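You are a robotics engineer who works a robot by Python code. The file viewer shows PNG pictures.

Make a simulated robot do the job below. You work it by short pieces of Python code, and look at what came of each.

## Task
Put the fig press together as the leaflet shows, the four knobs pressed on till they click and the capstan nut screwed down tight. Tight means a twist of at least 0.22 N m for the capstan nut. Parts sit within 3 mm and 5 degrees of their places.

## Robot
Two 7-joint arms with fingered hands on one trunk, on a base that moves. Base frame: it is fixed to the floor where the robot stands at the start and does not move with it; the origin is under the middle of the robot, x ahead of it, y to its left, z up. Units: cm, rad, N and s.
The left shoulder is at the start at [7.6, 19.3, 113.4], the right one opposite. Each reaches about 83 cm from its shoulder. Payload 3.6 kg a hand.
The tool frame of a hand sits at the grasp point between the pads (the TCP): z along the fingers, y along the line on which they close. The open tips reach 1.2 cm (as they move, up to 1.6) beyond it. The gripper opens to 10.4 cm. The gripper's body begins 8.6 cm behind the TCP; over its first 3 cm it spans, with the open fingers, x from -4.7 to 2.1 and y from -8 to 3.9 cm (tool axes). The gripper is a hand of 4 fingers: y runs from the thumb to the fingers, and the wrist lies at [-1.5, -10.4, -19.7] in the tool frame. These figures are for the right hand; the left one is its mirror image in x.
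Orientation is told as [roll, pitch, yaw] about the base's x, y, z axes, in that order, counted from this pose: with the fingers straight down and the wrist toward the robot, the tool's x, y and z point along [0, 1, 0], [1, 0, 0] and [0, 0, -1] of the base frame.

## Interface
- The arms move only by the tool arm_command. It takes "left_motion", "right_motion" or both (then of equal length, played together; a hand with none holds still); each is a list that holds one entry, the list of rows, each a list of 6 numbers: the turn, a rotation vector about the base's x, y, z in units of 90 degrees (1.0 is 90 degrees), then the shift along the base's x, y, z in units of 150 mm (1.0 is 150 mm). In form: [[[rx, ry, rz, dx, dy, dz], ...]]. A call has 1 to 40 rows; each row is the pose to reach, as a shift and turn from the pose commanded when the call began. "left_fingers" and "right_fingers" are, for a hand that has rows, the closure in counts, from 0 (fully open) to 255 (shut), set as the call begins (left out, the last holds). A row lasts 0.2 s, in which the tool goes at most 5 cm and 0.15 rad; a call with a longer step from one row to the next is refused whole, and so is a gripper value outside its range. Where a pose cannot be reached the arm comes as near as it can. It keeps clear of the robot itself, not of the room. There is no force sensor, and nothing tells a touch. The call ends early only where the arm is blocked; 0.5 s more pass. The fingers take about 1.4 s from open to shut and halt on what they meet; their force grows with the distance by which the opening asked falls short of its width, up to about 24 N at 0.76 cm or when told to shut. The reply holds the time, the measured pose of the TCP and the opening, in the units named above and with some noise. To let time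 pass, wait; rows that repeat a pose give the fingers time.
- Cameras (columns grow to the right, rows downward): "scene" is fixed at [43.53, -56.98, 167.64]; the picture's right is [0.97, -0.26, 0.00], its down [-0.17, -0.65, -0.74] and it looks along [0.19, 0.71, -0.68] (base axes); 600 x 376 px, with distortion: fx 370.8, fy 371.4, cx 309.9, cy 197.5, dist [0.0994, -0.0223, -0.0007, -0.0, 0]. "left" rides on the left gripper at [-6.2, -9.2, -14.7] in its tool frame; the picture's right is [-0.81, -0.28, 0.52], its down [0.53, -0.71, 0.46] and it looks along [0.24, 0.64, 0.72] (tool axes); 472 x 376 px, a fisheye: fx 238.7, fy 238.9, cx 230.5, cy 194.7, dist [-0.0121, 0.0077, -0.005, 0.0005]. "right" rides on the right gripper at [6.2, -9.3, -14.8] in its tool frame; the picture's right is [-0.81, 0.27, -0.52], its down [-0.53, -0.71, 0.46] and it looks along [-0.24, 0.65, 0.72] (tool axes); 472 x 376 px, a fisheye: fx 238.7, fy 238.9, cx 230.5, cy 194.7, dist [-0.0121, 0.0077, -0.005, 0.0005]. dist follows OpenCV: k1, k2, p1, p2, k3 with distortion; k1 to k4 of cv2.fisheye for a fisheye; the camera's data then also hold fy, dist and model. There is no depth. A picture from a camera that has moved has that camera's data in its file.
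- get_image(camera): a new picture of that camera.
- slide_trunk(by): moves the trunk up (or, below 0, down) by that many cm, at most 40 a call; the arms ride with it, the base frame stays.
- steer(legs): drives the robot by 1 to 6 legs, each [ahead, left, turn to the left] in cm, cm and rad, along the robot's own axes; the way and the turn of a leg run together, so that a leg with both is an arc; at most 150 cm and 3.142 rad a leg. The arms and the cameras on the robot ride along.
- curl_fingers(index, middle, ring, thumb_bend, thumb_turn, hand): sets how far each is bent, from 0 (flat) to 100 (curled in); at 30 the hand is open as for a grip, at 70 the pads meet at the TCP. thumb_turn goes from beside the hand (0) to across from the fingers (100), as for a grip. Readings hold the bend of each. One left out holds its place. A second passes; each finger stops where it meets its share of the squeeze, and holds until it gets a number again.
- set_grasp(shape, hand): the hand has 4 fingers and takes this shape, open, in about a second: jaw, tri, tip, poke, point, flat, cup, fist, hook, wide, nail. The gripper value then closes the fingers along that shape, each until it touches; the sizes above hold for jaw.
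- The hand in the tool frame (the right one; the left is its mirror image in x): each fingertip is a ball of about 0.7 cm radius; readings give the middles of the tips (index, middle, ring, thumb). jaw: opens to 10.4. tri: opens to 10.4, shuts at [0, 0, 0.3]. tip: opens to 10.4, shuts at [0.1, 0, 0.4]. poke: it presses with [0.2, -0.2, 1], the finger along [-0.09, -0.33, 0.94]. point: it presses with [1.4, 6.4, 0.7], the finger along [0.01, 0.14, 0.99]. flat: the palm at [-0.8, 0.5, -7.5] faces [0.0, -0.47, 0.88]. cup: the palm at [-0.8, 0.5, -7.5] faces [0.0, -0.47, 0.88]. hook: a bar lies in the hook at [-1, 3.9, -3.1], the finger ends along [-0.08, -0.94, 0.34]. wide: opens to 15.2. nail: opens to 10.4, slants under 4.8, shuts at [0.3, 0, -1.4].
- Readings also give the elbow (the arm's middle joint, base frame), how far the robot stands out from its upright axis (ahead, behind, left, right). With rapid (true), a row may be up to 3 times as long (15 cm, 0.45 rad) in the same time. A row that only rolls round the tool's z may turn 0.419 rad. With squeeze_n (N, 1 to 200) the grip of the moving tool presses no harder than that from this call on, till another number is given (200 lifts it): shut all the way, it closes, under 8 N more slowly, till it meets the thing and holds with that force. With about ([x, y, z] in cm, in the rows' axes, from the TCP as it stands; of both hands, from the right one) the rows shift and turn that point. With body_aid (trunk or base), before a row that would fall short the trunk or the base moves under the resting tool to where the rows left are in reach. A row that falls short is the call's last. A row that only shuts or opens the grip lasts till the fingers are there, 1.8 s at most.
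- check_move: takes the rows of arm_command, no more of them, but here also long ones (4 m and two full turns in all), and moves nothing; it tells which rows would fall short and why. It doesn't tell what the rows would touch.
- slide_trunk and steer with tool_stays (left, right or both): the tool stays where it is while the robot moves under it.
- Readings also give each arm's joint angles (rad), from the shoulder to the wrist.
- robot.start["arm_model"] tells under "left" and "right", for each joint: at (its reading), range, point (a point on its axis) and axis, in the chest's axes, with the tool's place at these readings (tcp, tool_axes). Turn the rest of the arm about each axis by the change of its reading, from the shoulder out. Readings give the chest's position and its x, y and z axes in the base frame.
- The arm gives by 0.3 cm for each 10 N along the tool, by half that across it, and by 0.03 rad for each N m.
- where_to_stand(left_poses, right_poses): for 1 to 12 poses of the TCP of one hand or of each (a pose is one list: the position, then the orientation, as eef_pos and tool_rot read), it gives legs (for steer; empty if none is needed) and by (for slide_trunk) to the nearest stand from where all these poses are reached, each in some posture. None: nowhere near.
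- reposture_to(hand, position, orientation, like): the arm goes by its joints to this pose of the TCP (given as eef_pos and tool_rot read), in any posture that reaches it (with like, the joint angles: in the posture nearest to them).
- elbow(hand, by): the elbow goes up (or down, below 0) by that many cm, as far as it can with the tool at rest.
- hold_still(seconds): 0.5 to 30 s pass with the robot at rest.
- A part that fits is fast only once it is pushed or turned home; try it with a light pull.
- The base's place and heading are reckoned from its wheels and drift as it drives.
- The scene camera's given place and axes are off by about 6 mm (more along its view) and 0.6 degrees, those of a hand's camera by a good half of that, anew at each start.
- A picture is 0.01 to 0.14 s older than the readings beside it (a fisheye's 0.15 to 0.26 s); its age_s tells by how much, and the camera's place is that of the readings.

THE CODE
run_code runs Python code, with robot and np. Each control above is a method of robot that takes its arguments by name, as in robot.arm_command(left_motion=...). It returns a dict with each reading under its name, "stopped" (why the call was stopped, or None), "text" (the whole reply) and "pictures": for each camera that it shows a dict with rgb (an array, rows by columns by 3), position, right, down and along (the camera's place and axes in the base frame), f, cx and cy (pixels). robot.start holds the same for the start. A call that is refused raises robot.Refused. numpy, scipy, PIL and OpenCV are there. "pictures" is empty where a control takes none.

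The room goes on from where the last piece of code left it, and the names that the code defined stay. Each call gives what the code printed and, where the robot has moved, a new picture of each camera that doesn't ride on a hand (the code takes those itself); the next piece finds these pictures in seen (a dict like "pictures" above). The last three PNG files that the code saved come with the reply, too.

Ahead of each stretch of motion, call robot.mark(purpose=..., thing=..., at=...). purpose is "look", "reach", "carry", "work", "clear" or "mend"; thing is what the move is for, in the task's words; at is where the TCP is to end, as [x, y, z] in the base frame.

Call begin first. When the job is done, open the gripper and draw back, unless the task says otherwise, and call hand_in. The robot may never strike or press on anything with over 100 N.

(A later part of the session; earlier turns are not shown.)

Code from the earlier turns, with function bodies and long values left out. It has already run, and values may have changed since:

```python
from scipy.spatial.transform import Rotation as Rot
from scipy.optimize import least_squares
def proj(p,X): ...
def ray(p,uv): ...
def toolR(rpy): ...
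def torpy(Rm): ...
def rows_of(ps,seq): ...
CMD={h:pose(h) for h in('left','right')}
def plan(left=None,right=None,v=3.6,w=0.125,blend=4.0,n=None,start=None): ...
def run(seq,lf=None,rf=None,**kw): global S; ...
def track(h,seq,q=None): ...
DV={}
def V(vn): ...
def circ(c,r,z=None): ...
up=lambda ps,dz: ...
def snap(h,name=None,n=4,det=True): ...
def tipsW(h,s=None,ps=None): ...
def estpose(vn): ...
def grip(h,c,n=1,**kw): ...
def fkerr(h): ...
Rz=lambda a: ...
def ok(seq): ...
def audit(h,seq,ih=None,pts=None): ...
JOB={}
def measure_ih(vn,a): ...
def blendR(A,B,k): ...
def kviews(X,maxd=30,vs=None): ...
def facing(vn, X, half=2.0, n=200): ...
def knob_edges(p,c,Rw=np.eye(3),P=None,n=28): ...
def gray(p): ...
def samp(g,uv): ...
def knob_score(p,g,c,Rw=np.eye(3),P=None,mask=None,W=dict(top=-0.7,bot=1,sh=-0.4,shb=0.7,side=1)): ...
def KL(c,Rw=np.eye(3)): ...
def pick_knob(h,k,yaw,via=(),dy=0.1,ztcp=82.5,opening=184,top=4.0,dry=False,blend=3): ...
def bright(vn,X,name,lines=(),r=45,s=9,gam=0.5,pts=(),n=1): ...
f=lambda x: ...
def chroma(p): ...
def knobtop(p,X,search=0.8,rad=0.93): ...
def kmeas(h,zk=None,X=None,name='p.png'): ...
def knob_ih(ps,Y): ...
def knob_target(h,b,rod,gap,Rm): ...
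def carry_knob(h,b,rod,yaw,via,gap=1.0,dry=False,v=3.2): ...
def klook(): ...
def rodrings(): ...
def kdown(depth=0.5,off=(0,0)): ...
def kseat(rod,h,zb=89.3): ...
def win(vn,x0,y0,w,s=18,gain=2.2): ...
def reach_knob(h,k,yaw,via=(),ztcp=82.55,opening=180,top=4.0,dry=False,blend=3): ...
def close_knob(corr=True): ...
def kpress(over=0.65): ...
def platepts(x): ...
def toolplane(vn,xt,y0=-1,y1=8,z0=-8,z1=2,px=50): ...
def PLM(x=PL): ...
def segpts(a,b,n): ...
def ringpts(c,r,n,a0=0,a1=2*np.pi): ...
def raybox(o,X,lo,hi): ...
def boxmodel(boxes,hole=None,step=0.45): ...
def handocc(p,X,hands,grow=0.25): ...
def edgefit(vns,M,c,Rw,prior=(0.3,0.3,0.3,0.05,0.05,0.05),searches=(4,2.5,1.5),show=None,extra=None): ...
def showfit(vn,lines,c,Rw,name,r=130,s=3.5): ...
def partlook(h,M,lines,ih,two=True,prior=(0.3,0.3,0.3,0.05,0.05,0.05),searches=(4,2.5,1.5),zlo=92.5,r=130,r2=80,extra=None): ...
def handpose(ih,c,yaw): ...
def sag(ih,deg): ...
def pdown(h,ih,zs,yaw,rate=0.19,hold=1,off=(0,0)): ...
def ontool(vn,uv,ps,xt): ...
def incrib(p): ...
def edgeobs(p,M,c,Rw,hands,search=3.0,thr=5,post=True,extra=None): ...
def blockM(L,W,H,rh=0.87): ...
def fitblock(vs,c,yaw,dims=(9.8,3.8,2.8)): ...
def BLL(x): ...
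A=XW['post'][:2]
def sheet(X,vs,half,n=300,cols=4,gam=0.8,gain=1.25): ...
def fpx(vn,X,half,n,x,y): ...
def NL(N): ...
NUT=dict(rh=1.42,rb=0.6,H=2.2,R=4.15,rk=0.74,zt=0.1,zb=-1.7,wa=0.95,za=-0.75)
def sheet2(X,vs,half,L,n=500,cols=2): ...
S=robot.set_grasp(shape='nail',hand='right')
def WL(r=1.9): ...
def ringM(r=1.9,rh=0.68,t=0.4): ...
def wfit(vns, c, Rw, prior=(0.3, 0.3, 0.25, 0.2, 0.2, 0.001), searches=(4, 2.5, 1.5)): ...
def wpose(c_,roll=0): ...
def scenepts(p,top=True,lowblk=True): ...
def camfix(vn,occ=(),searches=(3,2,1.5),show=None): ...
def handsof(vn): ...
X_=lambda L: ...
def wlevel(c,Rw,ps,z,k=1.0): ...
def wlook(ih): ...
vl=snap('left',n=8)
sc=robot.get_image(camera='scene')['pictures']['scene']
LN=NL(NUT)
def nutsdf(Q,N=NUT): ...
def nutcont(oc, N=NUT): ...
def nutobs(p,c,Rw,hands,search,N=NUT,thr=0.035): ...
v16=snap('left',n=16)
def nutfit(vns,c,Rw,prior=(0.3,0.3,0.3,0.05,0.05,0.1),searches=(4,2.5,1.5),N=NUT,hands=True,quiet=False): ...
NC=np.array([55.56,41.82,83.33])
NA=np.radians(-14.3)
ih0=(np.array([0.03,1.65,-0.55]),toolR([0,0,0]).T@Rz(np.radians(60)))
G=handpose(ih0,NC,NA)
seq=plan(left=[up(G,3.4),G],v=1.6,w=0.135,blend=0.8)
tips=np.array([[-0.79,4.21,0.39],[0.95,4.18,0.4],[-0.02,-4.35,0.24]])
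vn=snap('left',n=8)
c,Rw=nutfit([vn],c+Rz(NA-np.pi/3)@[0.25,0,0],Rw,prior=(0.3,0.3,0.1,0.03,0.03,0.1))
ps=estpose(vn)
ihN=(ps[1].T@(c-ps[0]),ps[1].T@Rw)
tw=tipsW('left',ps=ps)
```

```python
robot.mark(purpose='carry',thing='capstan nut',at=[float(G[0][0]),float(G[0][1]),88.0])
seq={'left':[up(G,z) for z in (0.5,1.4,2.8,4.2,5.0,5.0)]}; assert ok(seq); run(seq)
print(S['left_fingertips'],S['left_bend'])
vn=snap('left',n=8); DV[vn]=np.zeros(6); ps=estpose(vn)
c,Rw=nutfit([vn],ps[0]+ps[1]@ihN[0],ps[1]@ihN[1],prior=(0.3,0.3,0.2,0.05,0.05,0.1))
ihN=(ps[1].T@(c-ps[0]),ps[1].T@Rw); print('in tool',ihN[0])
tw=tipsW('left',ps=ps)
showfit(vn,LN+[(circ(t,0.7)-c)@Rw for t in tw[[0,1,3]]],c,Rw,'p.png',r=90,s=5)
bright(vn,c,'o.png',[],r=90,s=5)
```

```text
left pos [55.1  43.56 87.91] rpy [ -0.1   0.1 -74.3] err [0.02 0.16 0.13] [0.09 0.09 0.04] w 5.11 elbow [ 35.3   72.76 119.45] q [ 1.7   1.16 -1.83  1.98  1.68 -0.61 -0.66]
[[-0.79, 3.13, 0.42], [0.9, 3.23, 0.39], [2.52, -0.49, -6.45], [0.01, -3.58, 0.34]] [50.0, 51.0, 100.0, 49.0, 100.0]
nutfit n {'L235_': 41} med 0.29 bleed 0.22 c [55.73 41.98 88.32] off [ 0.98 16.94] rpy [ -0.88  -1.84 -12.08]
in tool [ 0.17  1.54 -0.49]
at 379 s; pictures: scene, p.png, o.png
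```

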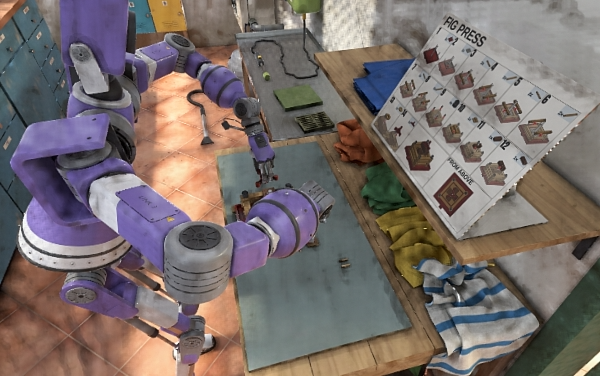

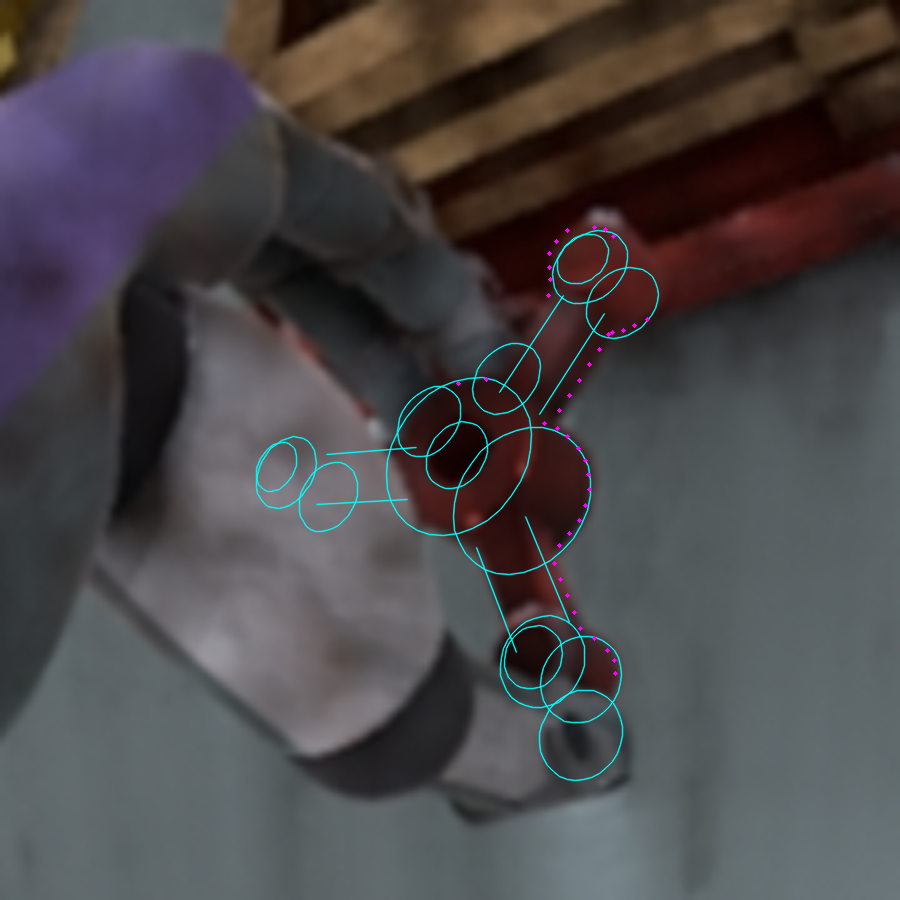

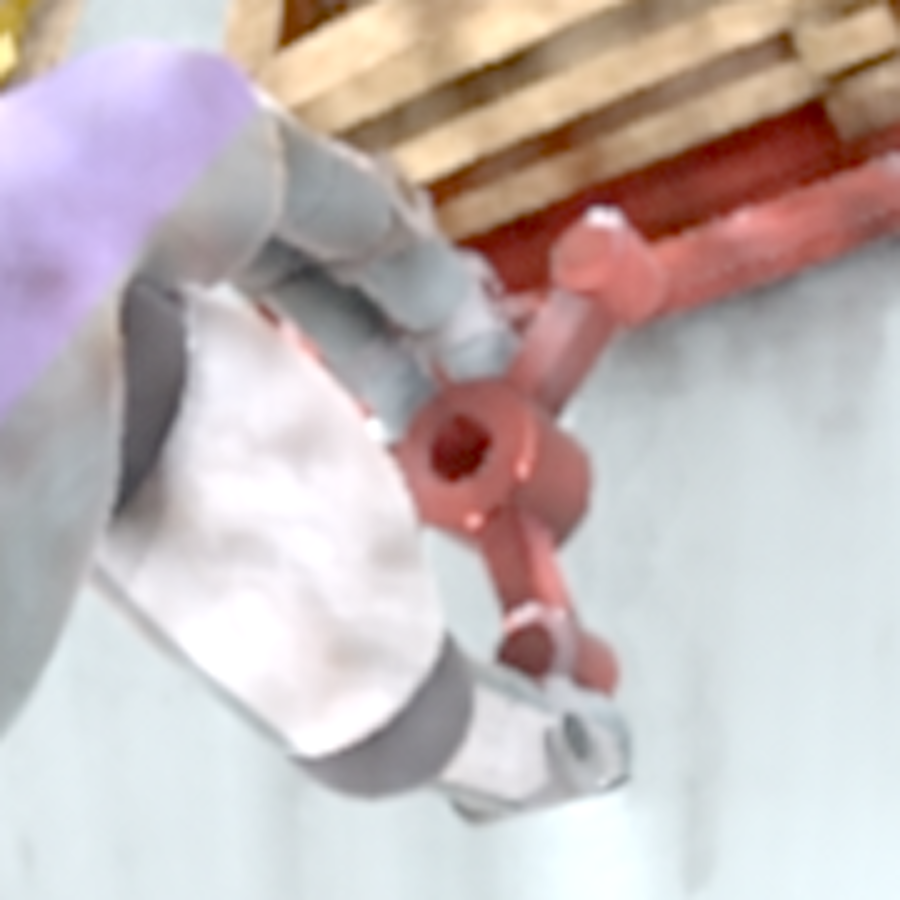

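```python
scp=dict(sc); scp['cam']='scene'
def plane(p,uvs):
    r=ray(p,np.array(uvs,float)); n=np.cross(r[0],r[1]); n/=np.linalg.norm(n); return n,n@p['position']
try:
    n1,d1=plane(scp,[(315,54),(462,263)])
    for uvs in ([(2,130),(108,2)],):
        for uv in uvs:
            r=ray(V(vl),np.array(uv,float))[0]; o=V(vl)['position']; t=(d1-n1@o)/(n1@r); print('shelf edge',o+t*r)
except Exception as e: print('ERR',e)
ihN=(np.array([0.08,1.6,-0.53]),toolR([0,0,0]).T@Rz(np.radians(62)))
def nutpose(z,hyaw,ih=None,off=(0,0)):
    ih=ih or ihN; return handpose(ih,(*(A+off),z),np.radians(hyaw+62))
T0=nutpose(99.4,12)
W1=(np.array([55.1,43.0,99.3]),toolR([0,0,np.radians(-50)]))
seq=plan(left=[W1,T0],v=3.0,w=0.12,blend=5.0); seq['left']+=[T0]
print(len(seq['left']),ok(seq))
for p,(q,e,pts) in zip(seq['left'],track('left',seq['left'])): print(p[0],np.degrees(torpy(p[1]))[2].round(0),np.round(q,2),round(e,2))
turn=[nutpose(97.6,y) for y in range(12,-160,-8)]
tr=track('left',turn,track('left',seq['left'])[-1][0])
for p,(q,e,pts) in list(zip(turn,tr))[::3]: print(np.degrees(torpy(p[1]))[2].round(0),np.round(q,2),round(e,2),np.round(pts[3],0),np.round(pts[5],0))
r=robot.check_move(left_motion=[rows_of(CMD['left'],seq['left']+turn)[:40]]); print(r['text'][:600])
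```

```text
shelf edge [ 80.    58.54 114.11]
shelf edge [ 80.35  36.11 113.63]
16 True
[55.09 43.35 89.31] -71.0 [ 1.73  1.18 -1.83  2.03  1.62 -0.61 -0.54] 0.0
[55.09 43.26 91.9 ] -66.0 [ 1.78  1.22 -1.82  2.11  1.52 -0.64 -0.33] 0.01
[55.09 43.15 94.95] -59.0 [ 1.84  1.26 -1.8   2.2   1.42 -0.69 -0.1 ] 0.0
[55.06 42.7  97.42] -53.0 [ 1.89  1.27 -1.77  2.27  1.32 -0.75  0.14] 0.0
[54.96 41.65 98.85] -46.0 [ 1.91  1.25 -1.75  2.33  1.19 -0.82  0.39] 0.0
[54.79 39.99 99.23] -40.0 [ 1.9   1.2  -1.73  2.39  1.04 -0.9   0.66] 0.01
[54.59 38.08 99.18] -33.0 [ 1.88  1.11 -1.72  2.43  0.9  -1.02  0.92] 0.01
[54.39 36.18 99.14] -27.0 [ 1.86  1.01 -1.7   2.45  0.81 -1.15  1.14] 0.01
[54.2  34.27 99.1 ] -21.0 [ 1.85  0.9  -1.69  2.46  0.76 -1.3   1.33] 0.0
[54.   32.36 99.05] -14.0 [ 1.83  0.78 -1.68  2.46  0.73 -1.45  1.5 ] 0.0
[53.8  30.45 99.01] -8.0 [ 1.82  0.65 -1.67  2.43  0.73 -1.59  1.66] 0.0
[53.6  28.54 98.96] -1.0 [ 1.8   0.53 -1.65  2.38  0.75 -1.72  1.8 ] 0.0
[53.41 26.63 98.92] 5.0 [ 1.78  0.41 -1.64  2.33  0.78 -1.84  1.93] 0.0
[53.27 25.3  98.89] 10.0 [ 1.77  0.33 -1.62  2.28  0.8  -1.91  2.01] 0.0
[53.2  24.63 98.87] 12.0 [ 1.76  0.29 -1.62  2.25  0.81 -1.94  2.05] 0.0
[53.2  24.63 98.87] 12.0 [ 1.76  0.29 -1.62  2.25  0.81 -1.94  2.05] 0.0
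12.0 [ 1.73  0.3  -1.66  2.23  0.76 -1.92  2.06] 0.0 [ 51.  52. 117.] [ 43.  24. 117.]
-12.0 [ 1.8   0.47 -1.72  2.34  0.69 -1.58  1.69] 0.0 [ 49.  57. 119.] [ 43.  29. 117.]
-36.0 [ 1.86  0.64 -1.77  2.34  0.74 -1.18  1.25] 0.0 [ 47.  62. 121.] [ 46.  33. 117.]
-60.0 [ 1.95  0.73 -1.85  2.24  1.01 -0.8   0.68] 0.01 [ 46.  64. 123.] [ 50.  36. 117.]
-84.0 [ 2.04  0.7  -1.94  2.06  1.61 -0.63 -0.17] 0.01 [ 46.  63. 126.] [ 55.  37. 117.]
-108.0 [ 1.95  0.63 -1.81  1.85  2.02 -0.87 -0.89] 0.0 [ 48.  61. 123.] [ 60.  36. 117.]
-132.0 [ 1.89  0.49 -1.73  1.63  2.16 -1.18 -1.35] 0.0 [ 50.  58. 122.] [ 64.  33. 117.]
-156.0 [ 1.88  0.33 -1.71  1.43  2.19 -1.46 -1.71] 0.0 [ 51.  53. 122.] [ 66.  29. 117.]
every row is in reach
left fingertips at the last pose, as now bent (base frame): [[52.9, 25.2, 96.7], [53.6, 23.7, 96.7], [57.6, 23.7, 103.6], [59.4, 27.2, 96.8]]
at 379 s; pictures: scene
```

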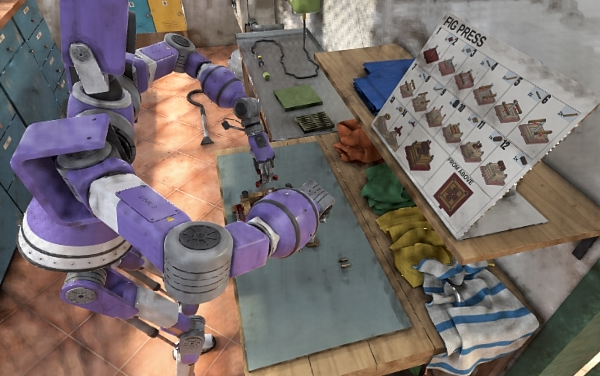

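```python
T0=nutpose(99.3,12)
W1=(np.array([56.3,43.0,99.0]),toolR([0,0,np.radians(-50)])); W2=(np.array([56.3,32.5,98.9]),toolR([0,0,np.radians(-14)]))
seq=plan(left=[W1,W2,T0],v=3.0,w=0.12,blend=5.0); seq['left']+=[T0,T0]
print(len(seq['left']),max(q[3] for q,e,p in track('left',seq['left']))); assert ok(seq)
robot.mark(purpose='carry',thing='capstan nut',at=[float(x) for x in T0[0]])
run(seq); print(S['left_fingertips'],S['left_bend'])
def nutocc(c,Rw): 
    return [(*(c+Rw@[0,0,-1.1]),1.9)]+[(*(c+Rw@Rz(k*2*np.pi/3)@[r,0,-0.75]),1.0) for k in range(3) for r in(2.2,3.1,4.0)]
def nutlook(c,Rw,prior=(0.3,0.3,0.2,0.04,0.04,0.1),show=True,searches=(4,2.5,1.5),rl=80,rr=55):
    vs=[snap('left',n=10),snap('right',n=10)]
    for v in vs: DV[v]=np.zeros(6)
    if c is None: ps=estpose(vs[0]); c,Rw=ps[0]+ps[1]@ihN[0],ps[1]@ihN[1]
    for v in vs: camfix(v,occ=[nutocc(c,Rw)])
    c,Rw=nutfit(vs,c,Rw,prior=prior,searches=searches); ps=estpose(vs[0]); JOB.update(vns=vs,ps=ps,c=c,Rw=Rw)
    if show:
        ex=[(l-c)@Rw for l in [circ(np.r_[A,95.85],0.6),circ(np.r_[A,93.27],0.6),np.array([[*A,93.27],[*A,95.85]])]]
        showfit(vs[0],LN+ex,c,Rw,'p.png',r=rl,s=450/rl); showfit(vs[1],LN+ex,c,Rw,'o.png',r=rr,s=450/rr)
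    return c,Rw
SPZ=[93.6,95.6]
c,Rw=nutlook(None,None); ps=JOB['ps']; print('in tool',ps[1].T@(c-ps[0]),'hand',ps[0],CMD['left'][0])
```

```text
17 2.39021430073743
left pos [53.17 24.6  98.99] rpy [-0.1  0.3 11.9] err [-0.03 -0.03  0.22] [-0.17  0.26 -0.08] w 5.02 elbow [ 51.51  51.64 120.8 ] q [ 1.85  0.29 -1.69  2.25  0.88 -1.87  2.11]
[[-0.84, 3.2, 0.41], [0.8, 3.26, 0.37], [2.53, -0.43, -6.48], [0.01, -3.58, 0.34]] [51.0, 51.0, 100.0, 50.0, 100.0]
L236_ camfix n 119 med 0.29 [ 0.02 -0.02 -0.12 -0.05 -0.08 -0.  ]
R237_ camfix n 183 med 0.24 [-0.06 -0.08  0.11  0.06 -0.15  0.03]
nutfit n {'L236_': 52, 'R237_': 101} med 0.37 bleed -0.57 c [54.76 24.82 99.49] off [ 0.01 -0.23] rpy [ 0.14  1.93 71.71]
in tool [-0.04  1.47 -0.67] hand [53.31 24.55 98.83] [53.2  24.63 98.77]
at 383 s; pictures: scene, p.png, o.png
```

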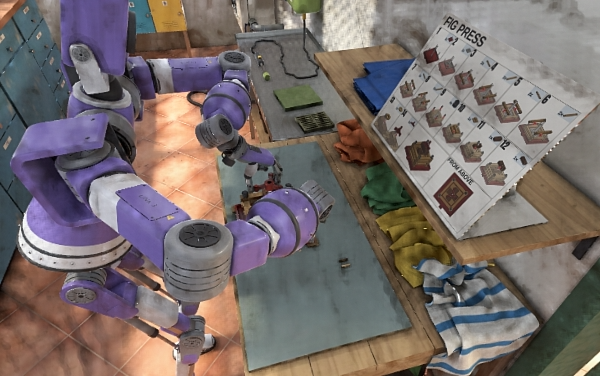

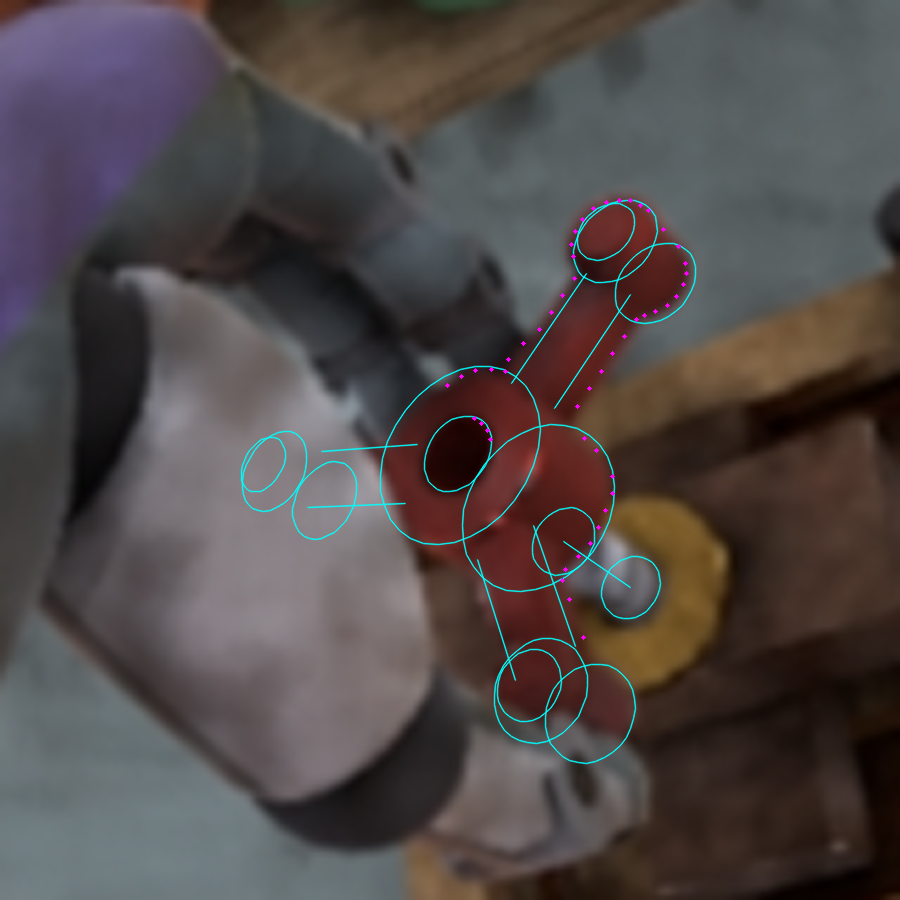

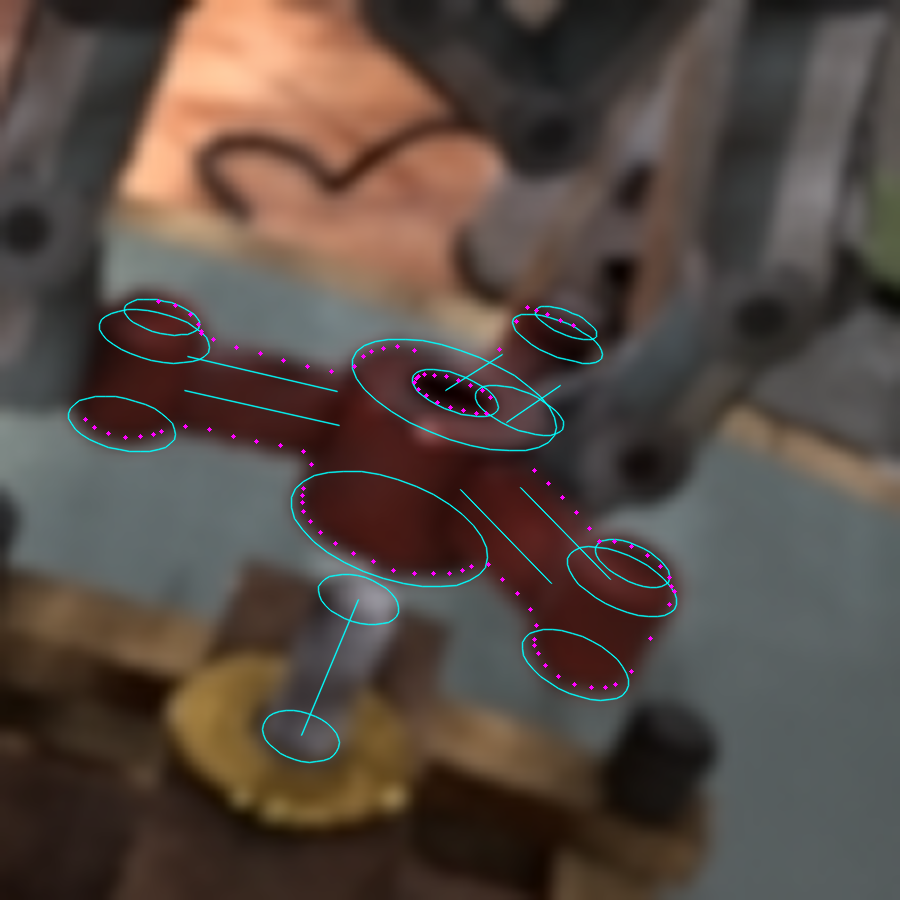

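```python
def nutshape(groups,N,its=3):
    N=dict(N); keys=['rh','H','R','rk','zt','zb','wa','za','rb']; poses=[[g[1].copy(),g[2].copy()] for g in groups]
    for it in range(its):
        data=[]
        for gi,g in enumerate(groups):
            for v in g[0]:
                p=V(v); c,Rw=poses[gi]; ob=nutobs(p,c,Rw,handsof(v),2.0,N); a=[np.array([o[k] for o in ob]) for k in range(4)]
                def sd(Q,N_): return nutsdf(Q,N_)
                gr=np.stack([(sd(a[0]+e*0.03,N)-sd(a[0]-e*0.03,N)) for e in np.eye(3)],1); gr/=np.linalg.norm(gr,axis=1)[:,None]+1e-9
                J=np.stack([-(sd(a[0],{**N,k:N[k]+0.02})-sd(a[0],{**N,k:N[k]-0.02}))/0.04 for k in keys],1)
                X=c+a[0]@Rw.T; sg=np.sign(((proj(p,X+0.1*gr@Rw.T)-proj(p,X))*a[2]).sum(1))*(np.hypot(a[0][:,0],a[0][:,1])>0.8)
                data.append((gi,p,a,gr,J,sg))
        ng=len(groups); nk=len(keys)
        def f(x):
            r=[x[:nk]/0.15,x[nk+6*ng:]/0.25]
            for gi,g in enumerate(groups): r.append(x[nk+6*gi:nk+6*gi+6]/g[3])
            for i,(gi,p,a,gr,J,sg) in enumerate(data):
                d=x[nk+6*gi:nk+6*gi+6]; c=poses[gi][0]+d[:3]; Rw=Rot.from_rotvec(d[3:]).as_matrix()@poses[gi][1]
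                e=(((proj(p,c+(a[0]+gr*(J@x[:nk])[:,None])@Rw.T)-a[1])*a[2]).sum(1)+x[nk+6*ng+i]*sg)*a[3]/0.6; r.append(np.sign(e)*np.sqrt(np.log1p(e*e))*0.7)
            return np.concatenate(r)
        o=least_squares(f,np.zeros(nk+6*ng+len(data))); x=o.x
        for k,d in zip(keys,x): N[k]=round(float(N[k]+d),3)
        for gi in range(ng): d=x[nk+6*gi:nk+6*gi+6]; poses[gi]=[poses[gi][0]+d[:3],Rot.from_rotvec(d[3:]).as_matrix()@poses[gi][1]]
        print(N,'bleed',x[nk+6*ng:],'cost',o.cost/len(o.fun))
    for c,Rw in poses: print(c,Rot.from_matrix(Rw).as_euler('xyz',degrees=True))
    return N,poses
vsA=list(JOB['vns'])
N2,poses=nutshape([([vl],np.array([55.13,41.49,83.33]),Rz(np.radians(-15)),np.array([.3,.3,.1,.003,.003,.1])),([v16],np.array([55.6,41.72,83.33]),Rz(np.radians(-14.3)),np.array([.3,.3,.1,.003,.003,.1])),(vsA,c,Rw,np.array([.3,.3,.3,.05,.05,.1]))],NUT)
c2,Rw2=nutfit(vsA,*poses[2],N=N2,searches=(2,1.5))
ex=[(l-c2)@Rw2 for l in [circ(np.r_[A,95.85],0.6),circ(np.r_[A,93.27],0.6),np.array([[*A,93.27],[*A,95.85]])]]
showfit(vsA[0],NL(N2)+ex,c2,Rw2,'p.png',r=60,s=7.5); showfit(vsA[1],NL(N2)+ex,c2,Rw2,'o.png',r=50,s=9)
bright(vsA[1],c2-[0,0,2],'s.png',[],r=50,s=9)
```

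```text
{'rh': 1.425, 'rb': 0.506, 'H': 1.989, 'R': 3.966, 'rk': 0.686, 'zt': 0.094, 'zb': -1.483, 'wa': 1.146, 'za': -0.747} bleed [ 0.16  0.2  -0.04 -0.27] cost 0.08046165971612484
{'rh': 1.445, 'rb': 0.547, 'H': 1.978, 'R': 3.975, 'rk': 0.672, 'zt': 0.124, 'zb': -1.463, 'wa': 1.154, 'za': -0.763} bleed [ 0.15  0.22 -0.05 -0.27] cost 0.07018733465626383
{'rh': 1.451, 'rb': 0.509, 'H': 1.944, 'R': 3.97, 'rk': 0.668, 'zt': 0.157, 'zb': -1.438, 'wa': 1.159, 'za': -0.743} bleed [ 0.14  0.25 -0.04 -0.3 ] cost 0.06675785192076111
[55.07 41.5  83.4 ] [  0.01   0.01 -15.04]
[55.54 41.69 83.38] [ -0.01   0.05 -14.34]
[54.75 24.84 99.4 ] [ 0.46  2.14 71.71]
nutfit n {'L236_': 48, 'R237_': 100} med 0.22 bleed -0.24 c [54.74 24.81 99.42] off [-0.01 -0.23] rpy [ 0.45  2.01 71.8 ]
at 383 s; pictures: p.png, o.png, s.png
```

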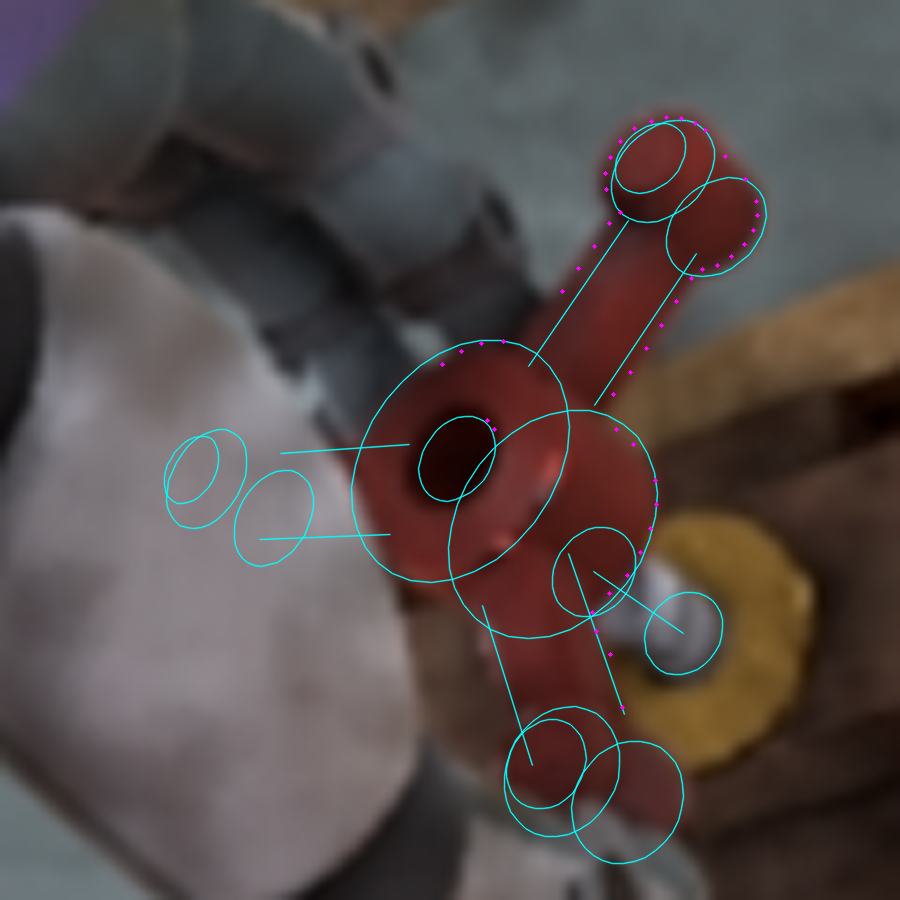

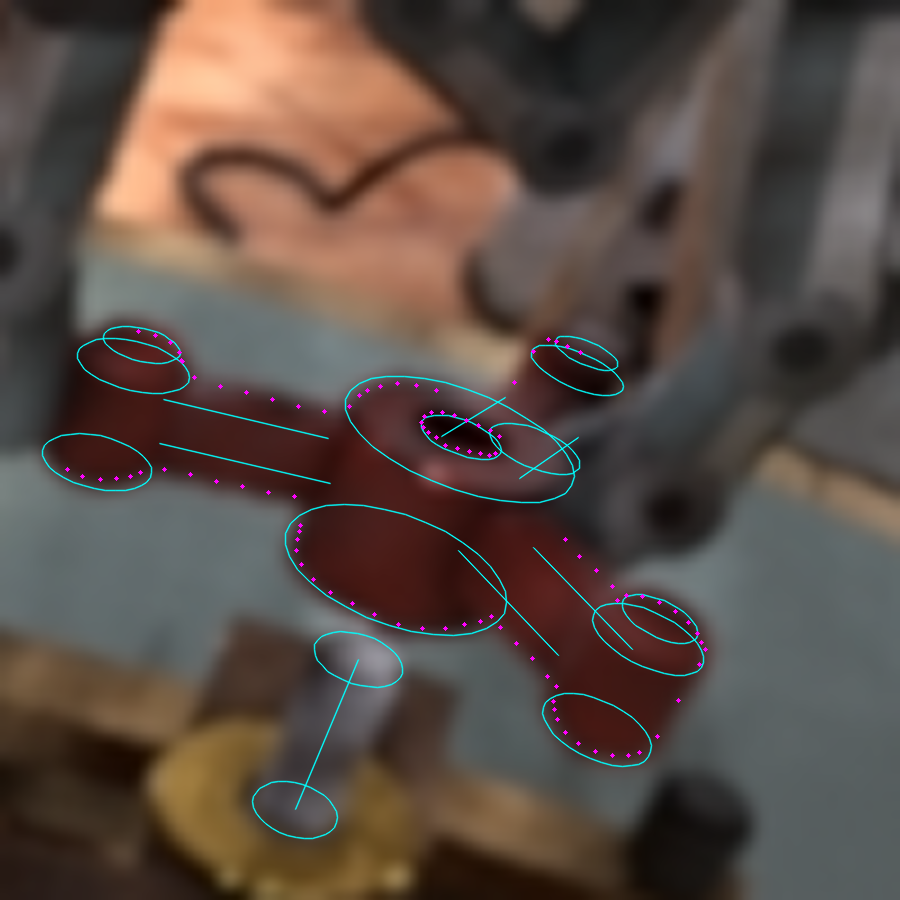

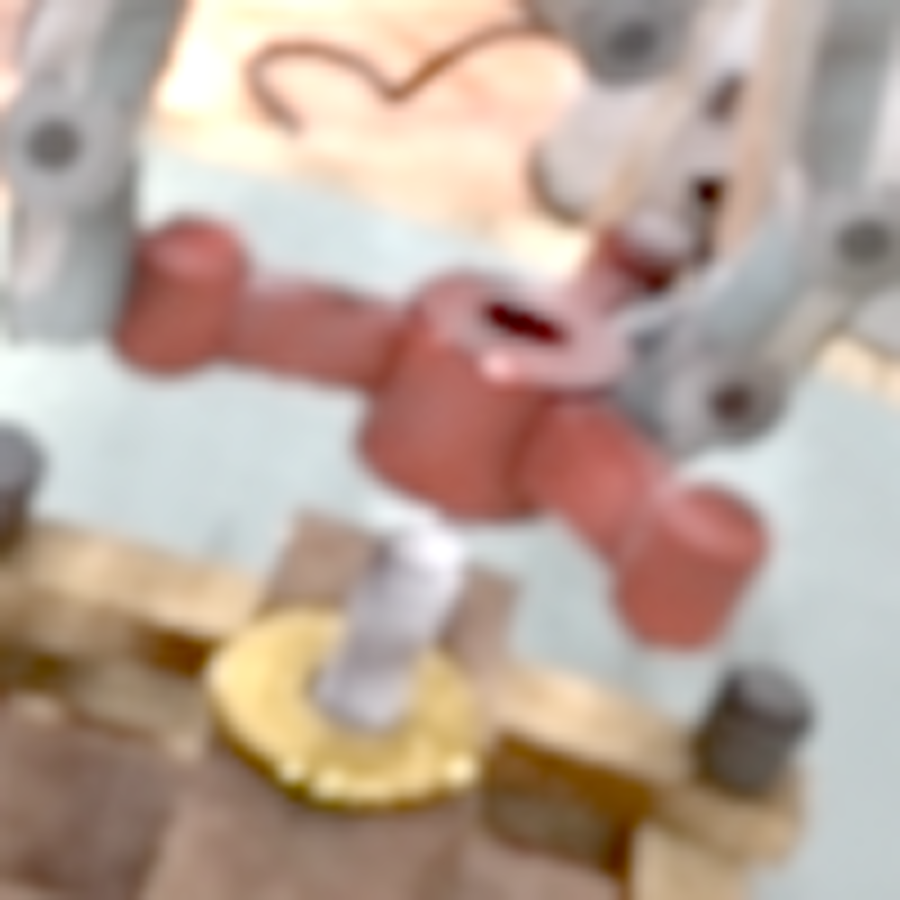

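```python
NUT0=dict(NUT); NUT.update(N2); NUT['rb']=0.55; LN=NL(NUT)
c,Rw=c2,Rw2
def nutmove(c,Rw,ct,dyaw=0.0,level=0.85,base=None):
    # command that brings the nut from (c,Rw) to centre ct, levelled, turned by dyaw
    base=base or CMD['left']; zax=Rw[:,2]; w=np.cross(zax,[0,0,1.])*level; Q=Rz(dyaw)@Rot.from_rotvec(w).as_matrix()
    return (np.array(ct,float)+Q@(base[0]-c),Q@base[1])
T1=nutmove(c,Rw,(A[0]+0.03,A[1],98.35))
seq={'left':[blend_ for blend_ in plan(left=[T1],n=2)['left']]+[T1,T1]}; assert ok(seq)
robot.mark(purpose='carry',thing='capstan nut',at=[float(x) for x in T1[0]])
run(seq); print(S['left_fingertips'])
SPZ=[93.6,95.0]
c,Rw=nutlook(np.array([*A,98.35]),Rz(np.radians(71.8)),rl=60,rr=50); ps=JOB['ps']; print('in tool',ps[1].T@(c-ps[0]),'hand',ps[0],CMD['left'][0])
```

```text
left pos [53.36 24.86 97.71] rpy [ 1.2 -0.9 11.7] err [ 0.11 -0.02  0.04] [-0.14  0.31 -0.24] w 5.02 elbow [ 51.62  50.87 121.93] q [ 1.89  0.27 -1.78  2.24  0.87 -1.83  2.15]
[[-0.84, 3.2, 0.41], [0.8, 3.26, 0.37], [2.53, -0.43, -6.48], [0.01, -3.58, 0.34]]
L238_ camfix n 117 med 0.29 [ 0.03 -0.07  0.02 -0.05 -0.1   0.1 ]
R239_ camfix n 166 med 0.22 [-0.07 -0.1   0.12  0.05 -0.17  0.  ]
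nutfit n {'L238_': 51, 'R239_': 108} med 0.21 bleed -0.17 c [54.92 25.01 98.22] off [ 0.17 -0.03] rpy [-0.33 -0.07 72.78]
in tool [-0.03  1.47 -0.54] hand [53.48 24.75 97.66] [53.25 24.88 97.67]
at 384 s; pictures: scene, p.png, o.png
```

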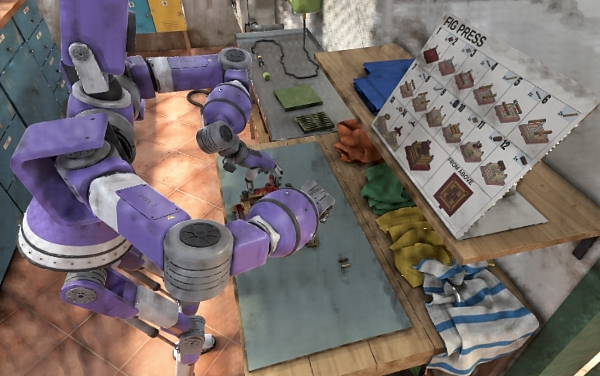

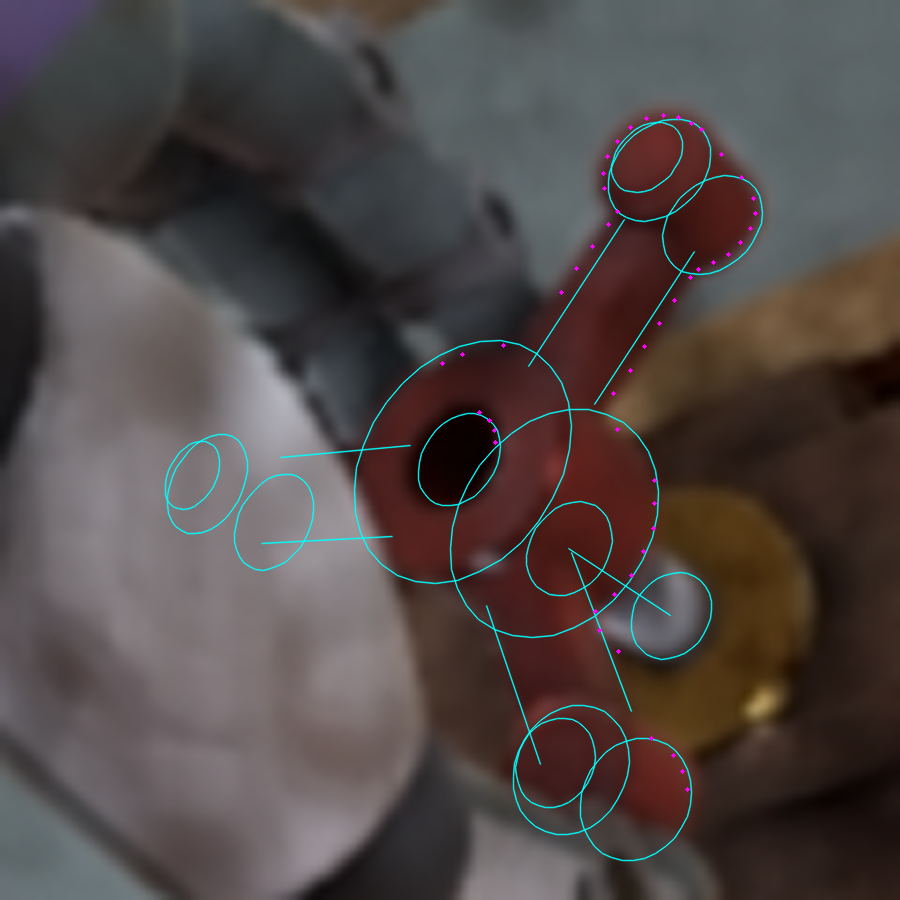

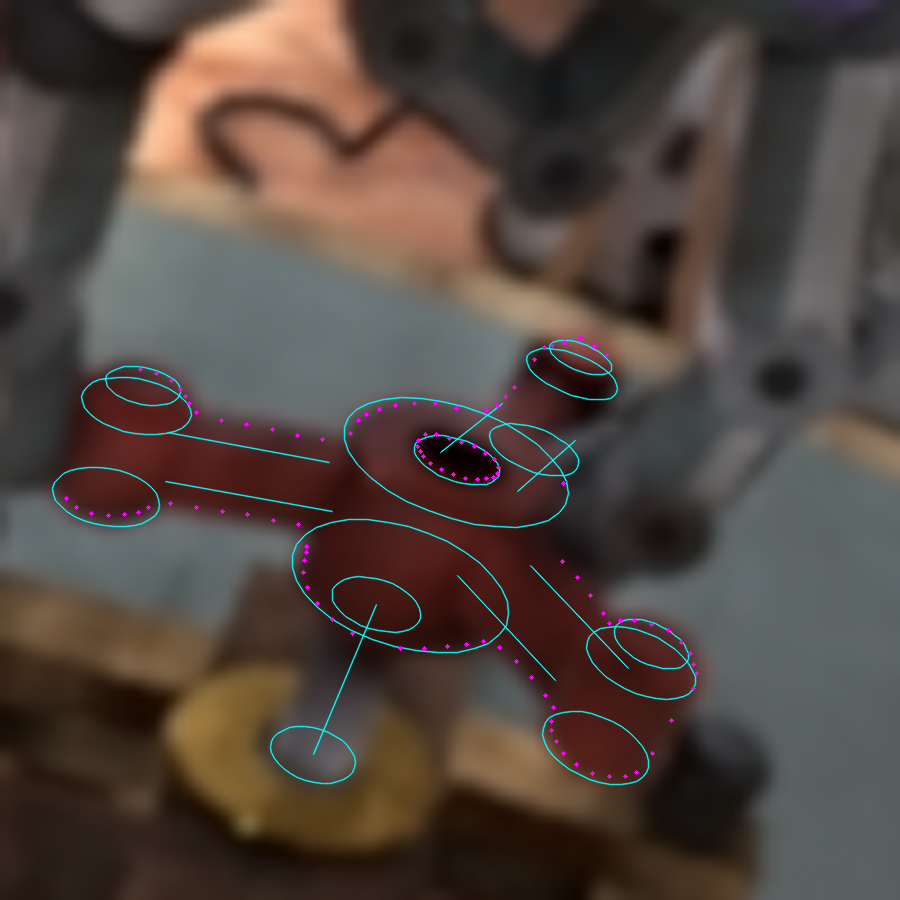

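```python
cprev=c.copy()
Ta=nutmove(c,Rw,(A[0]+0.03,A[1],98.15),level=0.5); T2=nutmove(c,Rw,(A[0]+0.03,A[1],97.45),level=0.5)
seq={'left':[Ta,up(T2,0.45),up(T2,0.2),T2,T2,T2]}; assert ok(seq)
robot.mark(purpose='carry',thing='capstan nut',at=[float(x) for x in T2[0]])
run(seq); print(S['left_fingertips'],fkerr('left'))
SPZ=[93.6,94.4]
c,Rw=nutlook(np.array([*A,97.6]),Rz(np.radians(72.5)),rl=60,rr=50); ps=JOB['ps']; print('in tool',ps[1].T@(c-ps[0]),'hand',ps[0],CMD['left'][0])
```

```text
left pos [53.21 24.87 96.81] rpy [ 1.2 -0.9 11.7] err [ 0.11 -0.04 -0.1 ] [-0.16  0.14 -0.24] w 5.02 elbow [ 51.69  50.4  123.07] q [ 1.94  0.25 -1.84  2.24  0.88 -1.78  2.2 ]
[[-0.84, 3.2, 0.41], [0.8, 3.26, 0.37], [2.53, -0.43, -6.48], [-0.12, -3.61, 0.29]] [ 0.01  0.06 -0.06]
L240_ camfix n 116 med 0.32 [ 0.04 -0.01 -0.05 -0.01 -0.12  0.06]
R241_ camfix n 146 med 0.21 [-0.06 -0.1   0.06 -0.01 -0.05  0.  ]
nutfit n {'L240_': 45, 'R241_': 101} med 0.22 bleed -0.1 c [54.7  25.09 97.28] off [-0.04  0.05] rpy [-0.31 -0.02 72.64]
in tool [-0.02  1.48 -0.56] hand [53.26 24.82 96.7 ] [53.1  24.91 96.91]
at 385 s; pictures: scene, p.png, o.png
```

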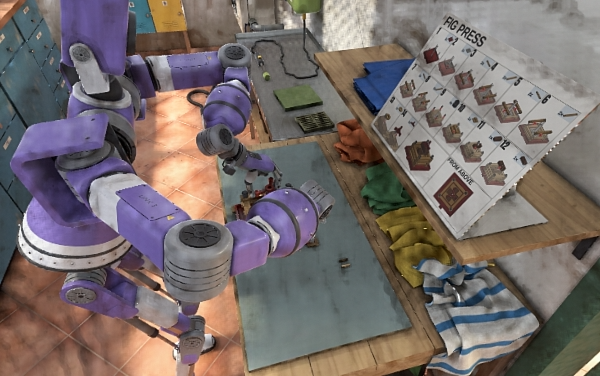

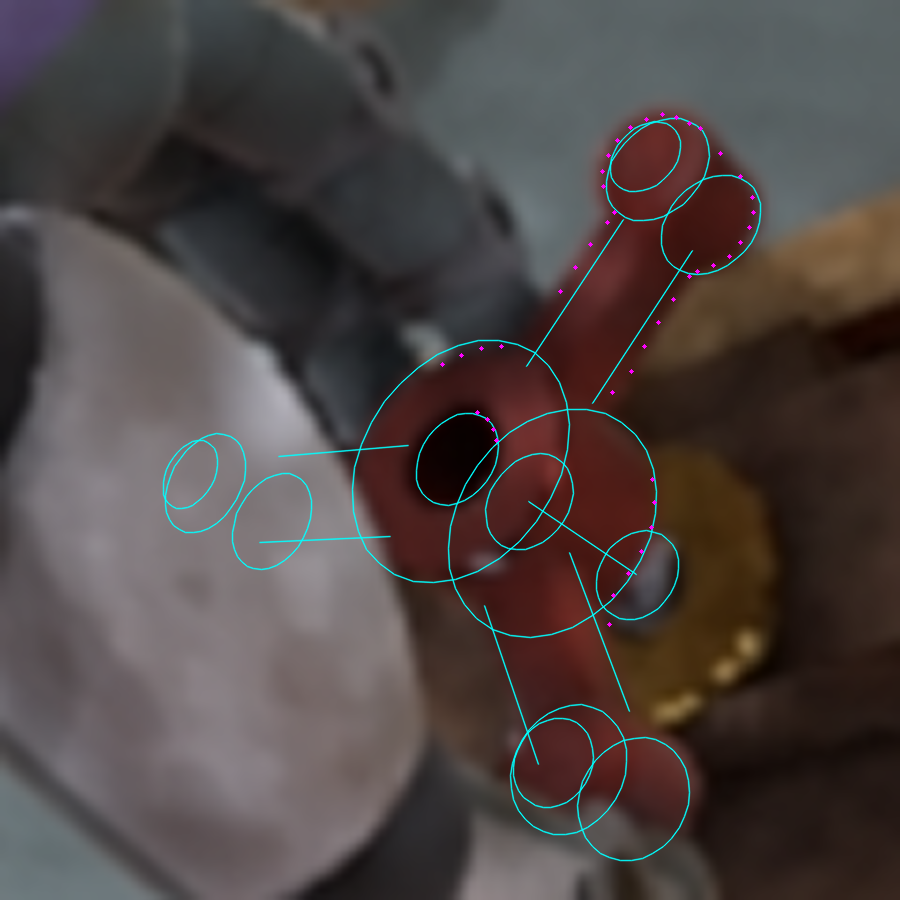

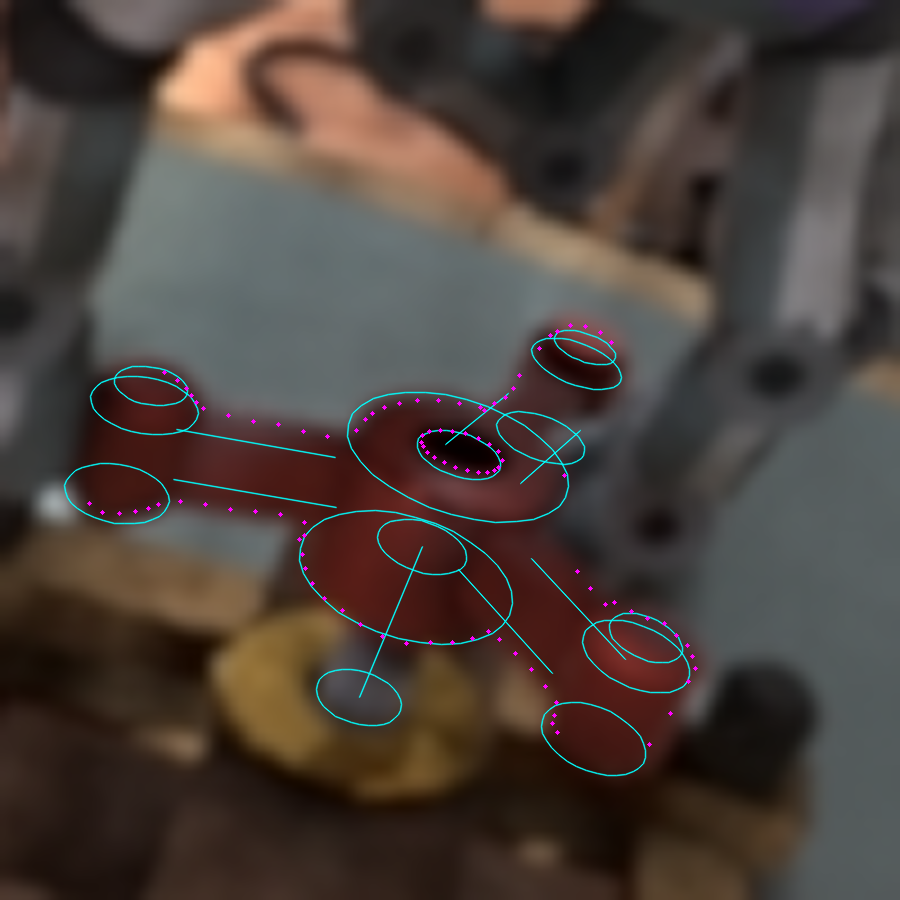

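```python
T3=up(CMD['left'],-0.65)
seq={'left':[up(T3,0.4),up(T3,0.15),T3,T3,T3]}; assert ok(seq)
robot.mark(purpose='carry',thing='capstan nut',at=[float(x) for x in T3[0]])
run(seq); print(S['left_fingertips'],fkerr('left'))
SPZ=[93.5,93.9]
c,Rw=nutlook(np.array([*A,96.85]),Rz(np.radians(72.5)),rl=60,rr=50); ps=JOB['ps']; print('in tool',ps[1].T@(c-ps[0]),'hand',ps[0],CMD['left'][0])
```

```text
left pos [53.23 24.84 96.22] rpy [ 1.2 -0.9 11.7] err [ 0.13 -0.07 -0.04] [-0.16  0.14 -0.24] w 5.01 elbow [ 51.5   50.25 122.72] q [ 1.93  0.25 -1.85  2.23  0.87 -1.77  2.21]
[[-0.84, 3.2, 0.41], [0.8, 3.26, 0.37], [2.53, -0.43, -6.48], [-0.12, -3.61, 0.29]] [ 0.03  0.04 -0.01]
L242_ camfix n 114 med 0.23 [-0.09 -0.03 -0.    0.    0.02  0.07]
R243_ camfix n 134 med 0.21 [-0.07 -0.06  0.01 -0.02 -0.05  0.02]
nutfit n {'L242_': 44, 'R243_': 86} med 0.21 bleed -0.14 c [54.69 25.08 96.66] off [-0.05  0.03] rpy [-0.56 -0.25 73.1 ]
in tool [-0.04  1.43 -0.57] hand [53.29 24.84 96.07] [53.1  24.91 96.26]
at 386 s; pictures: scene, p.png, o.png
```

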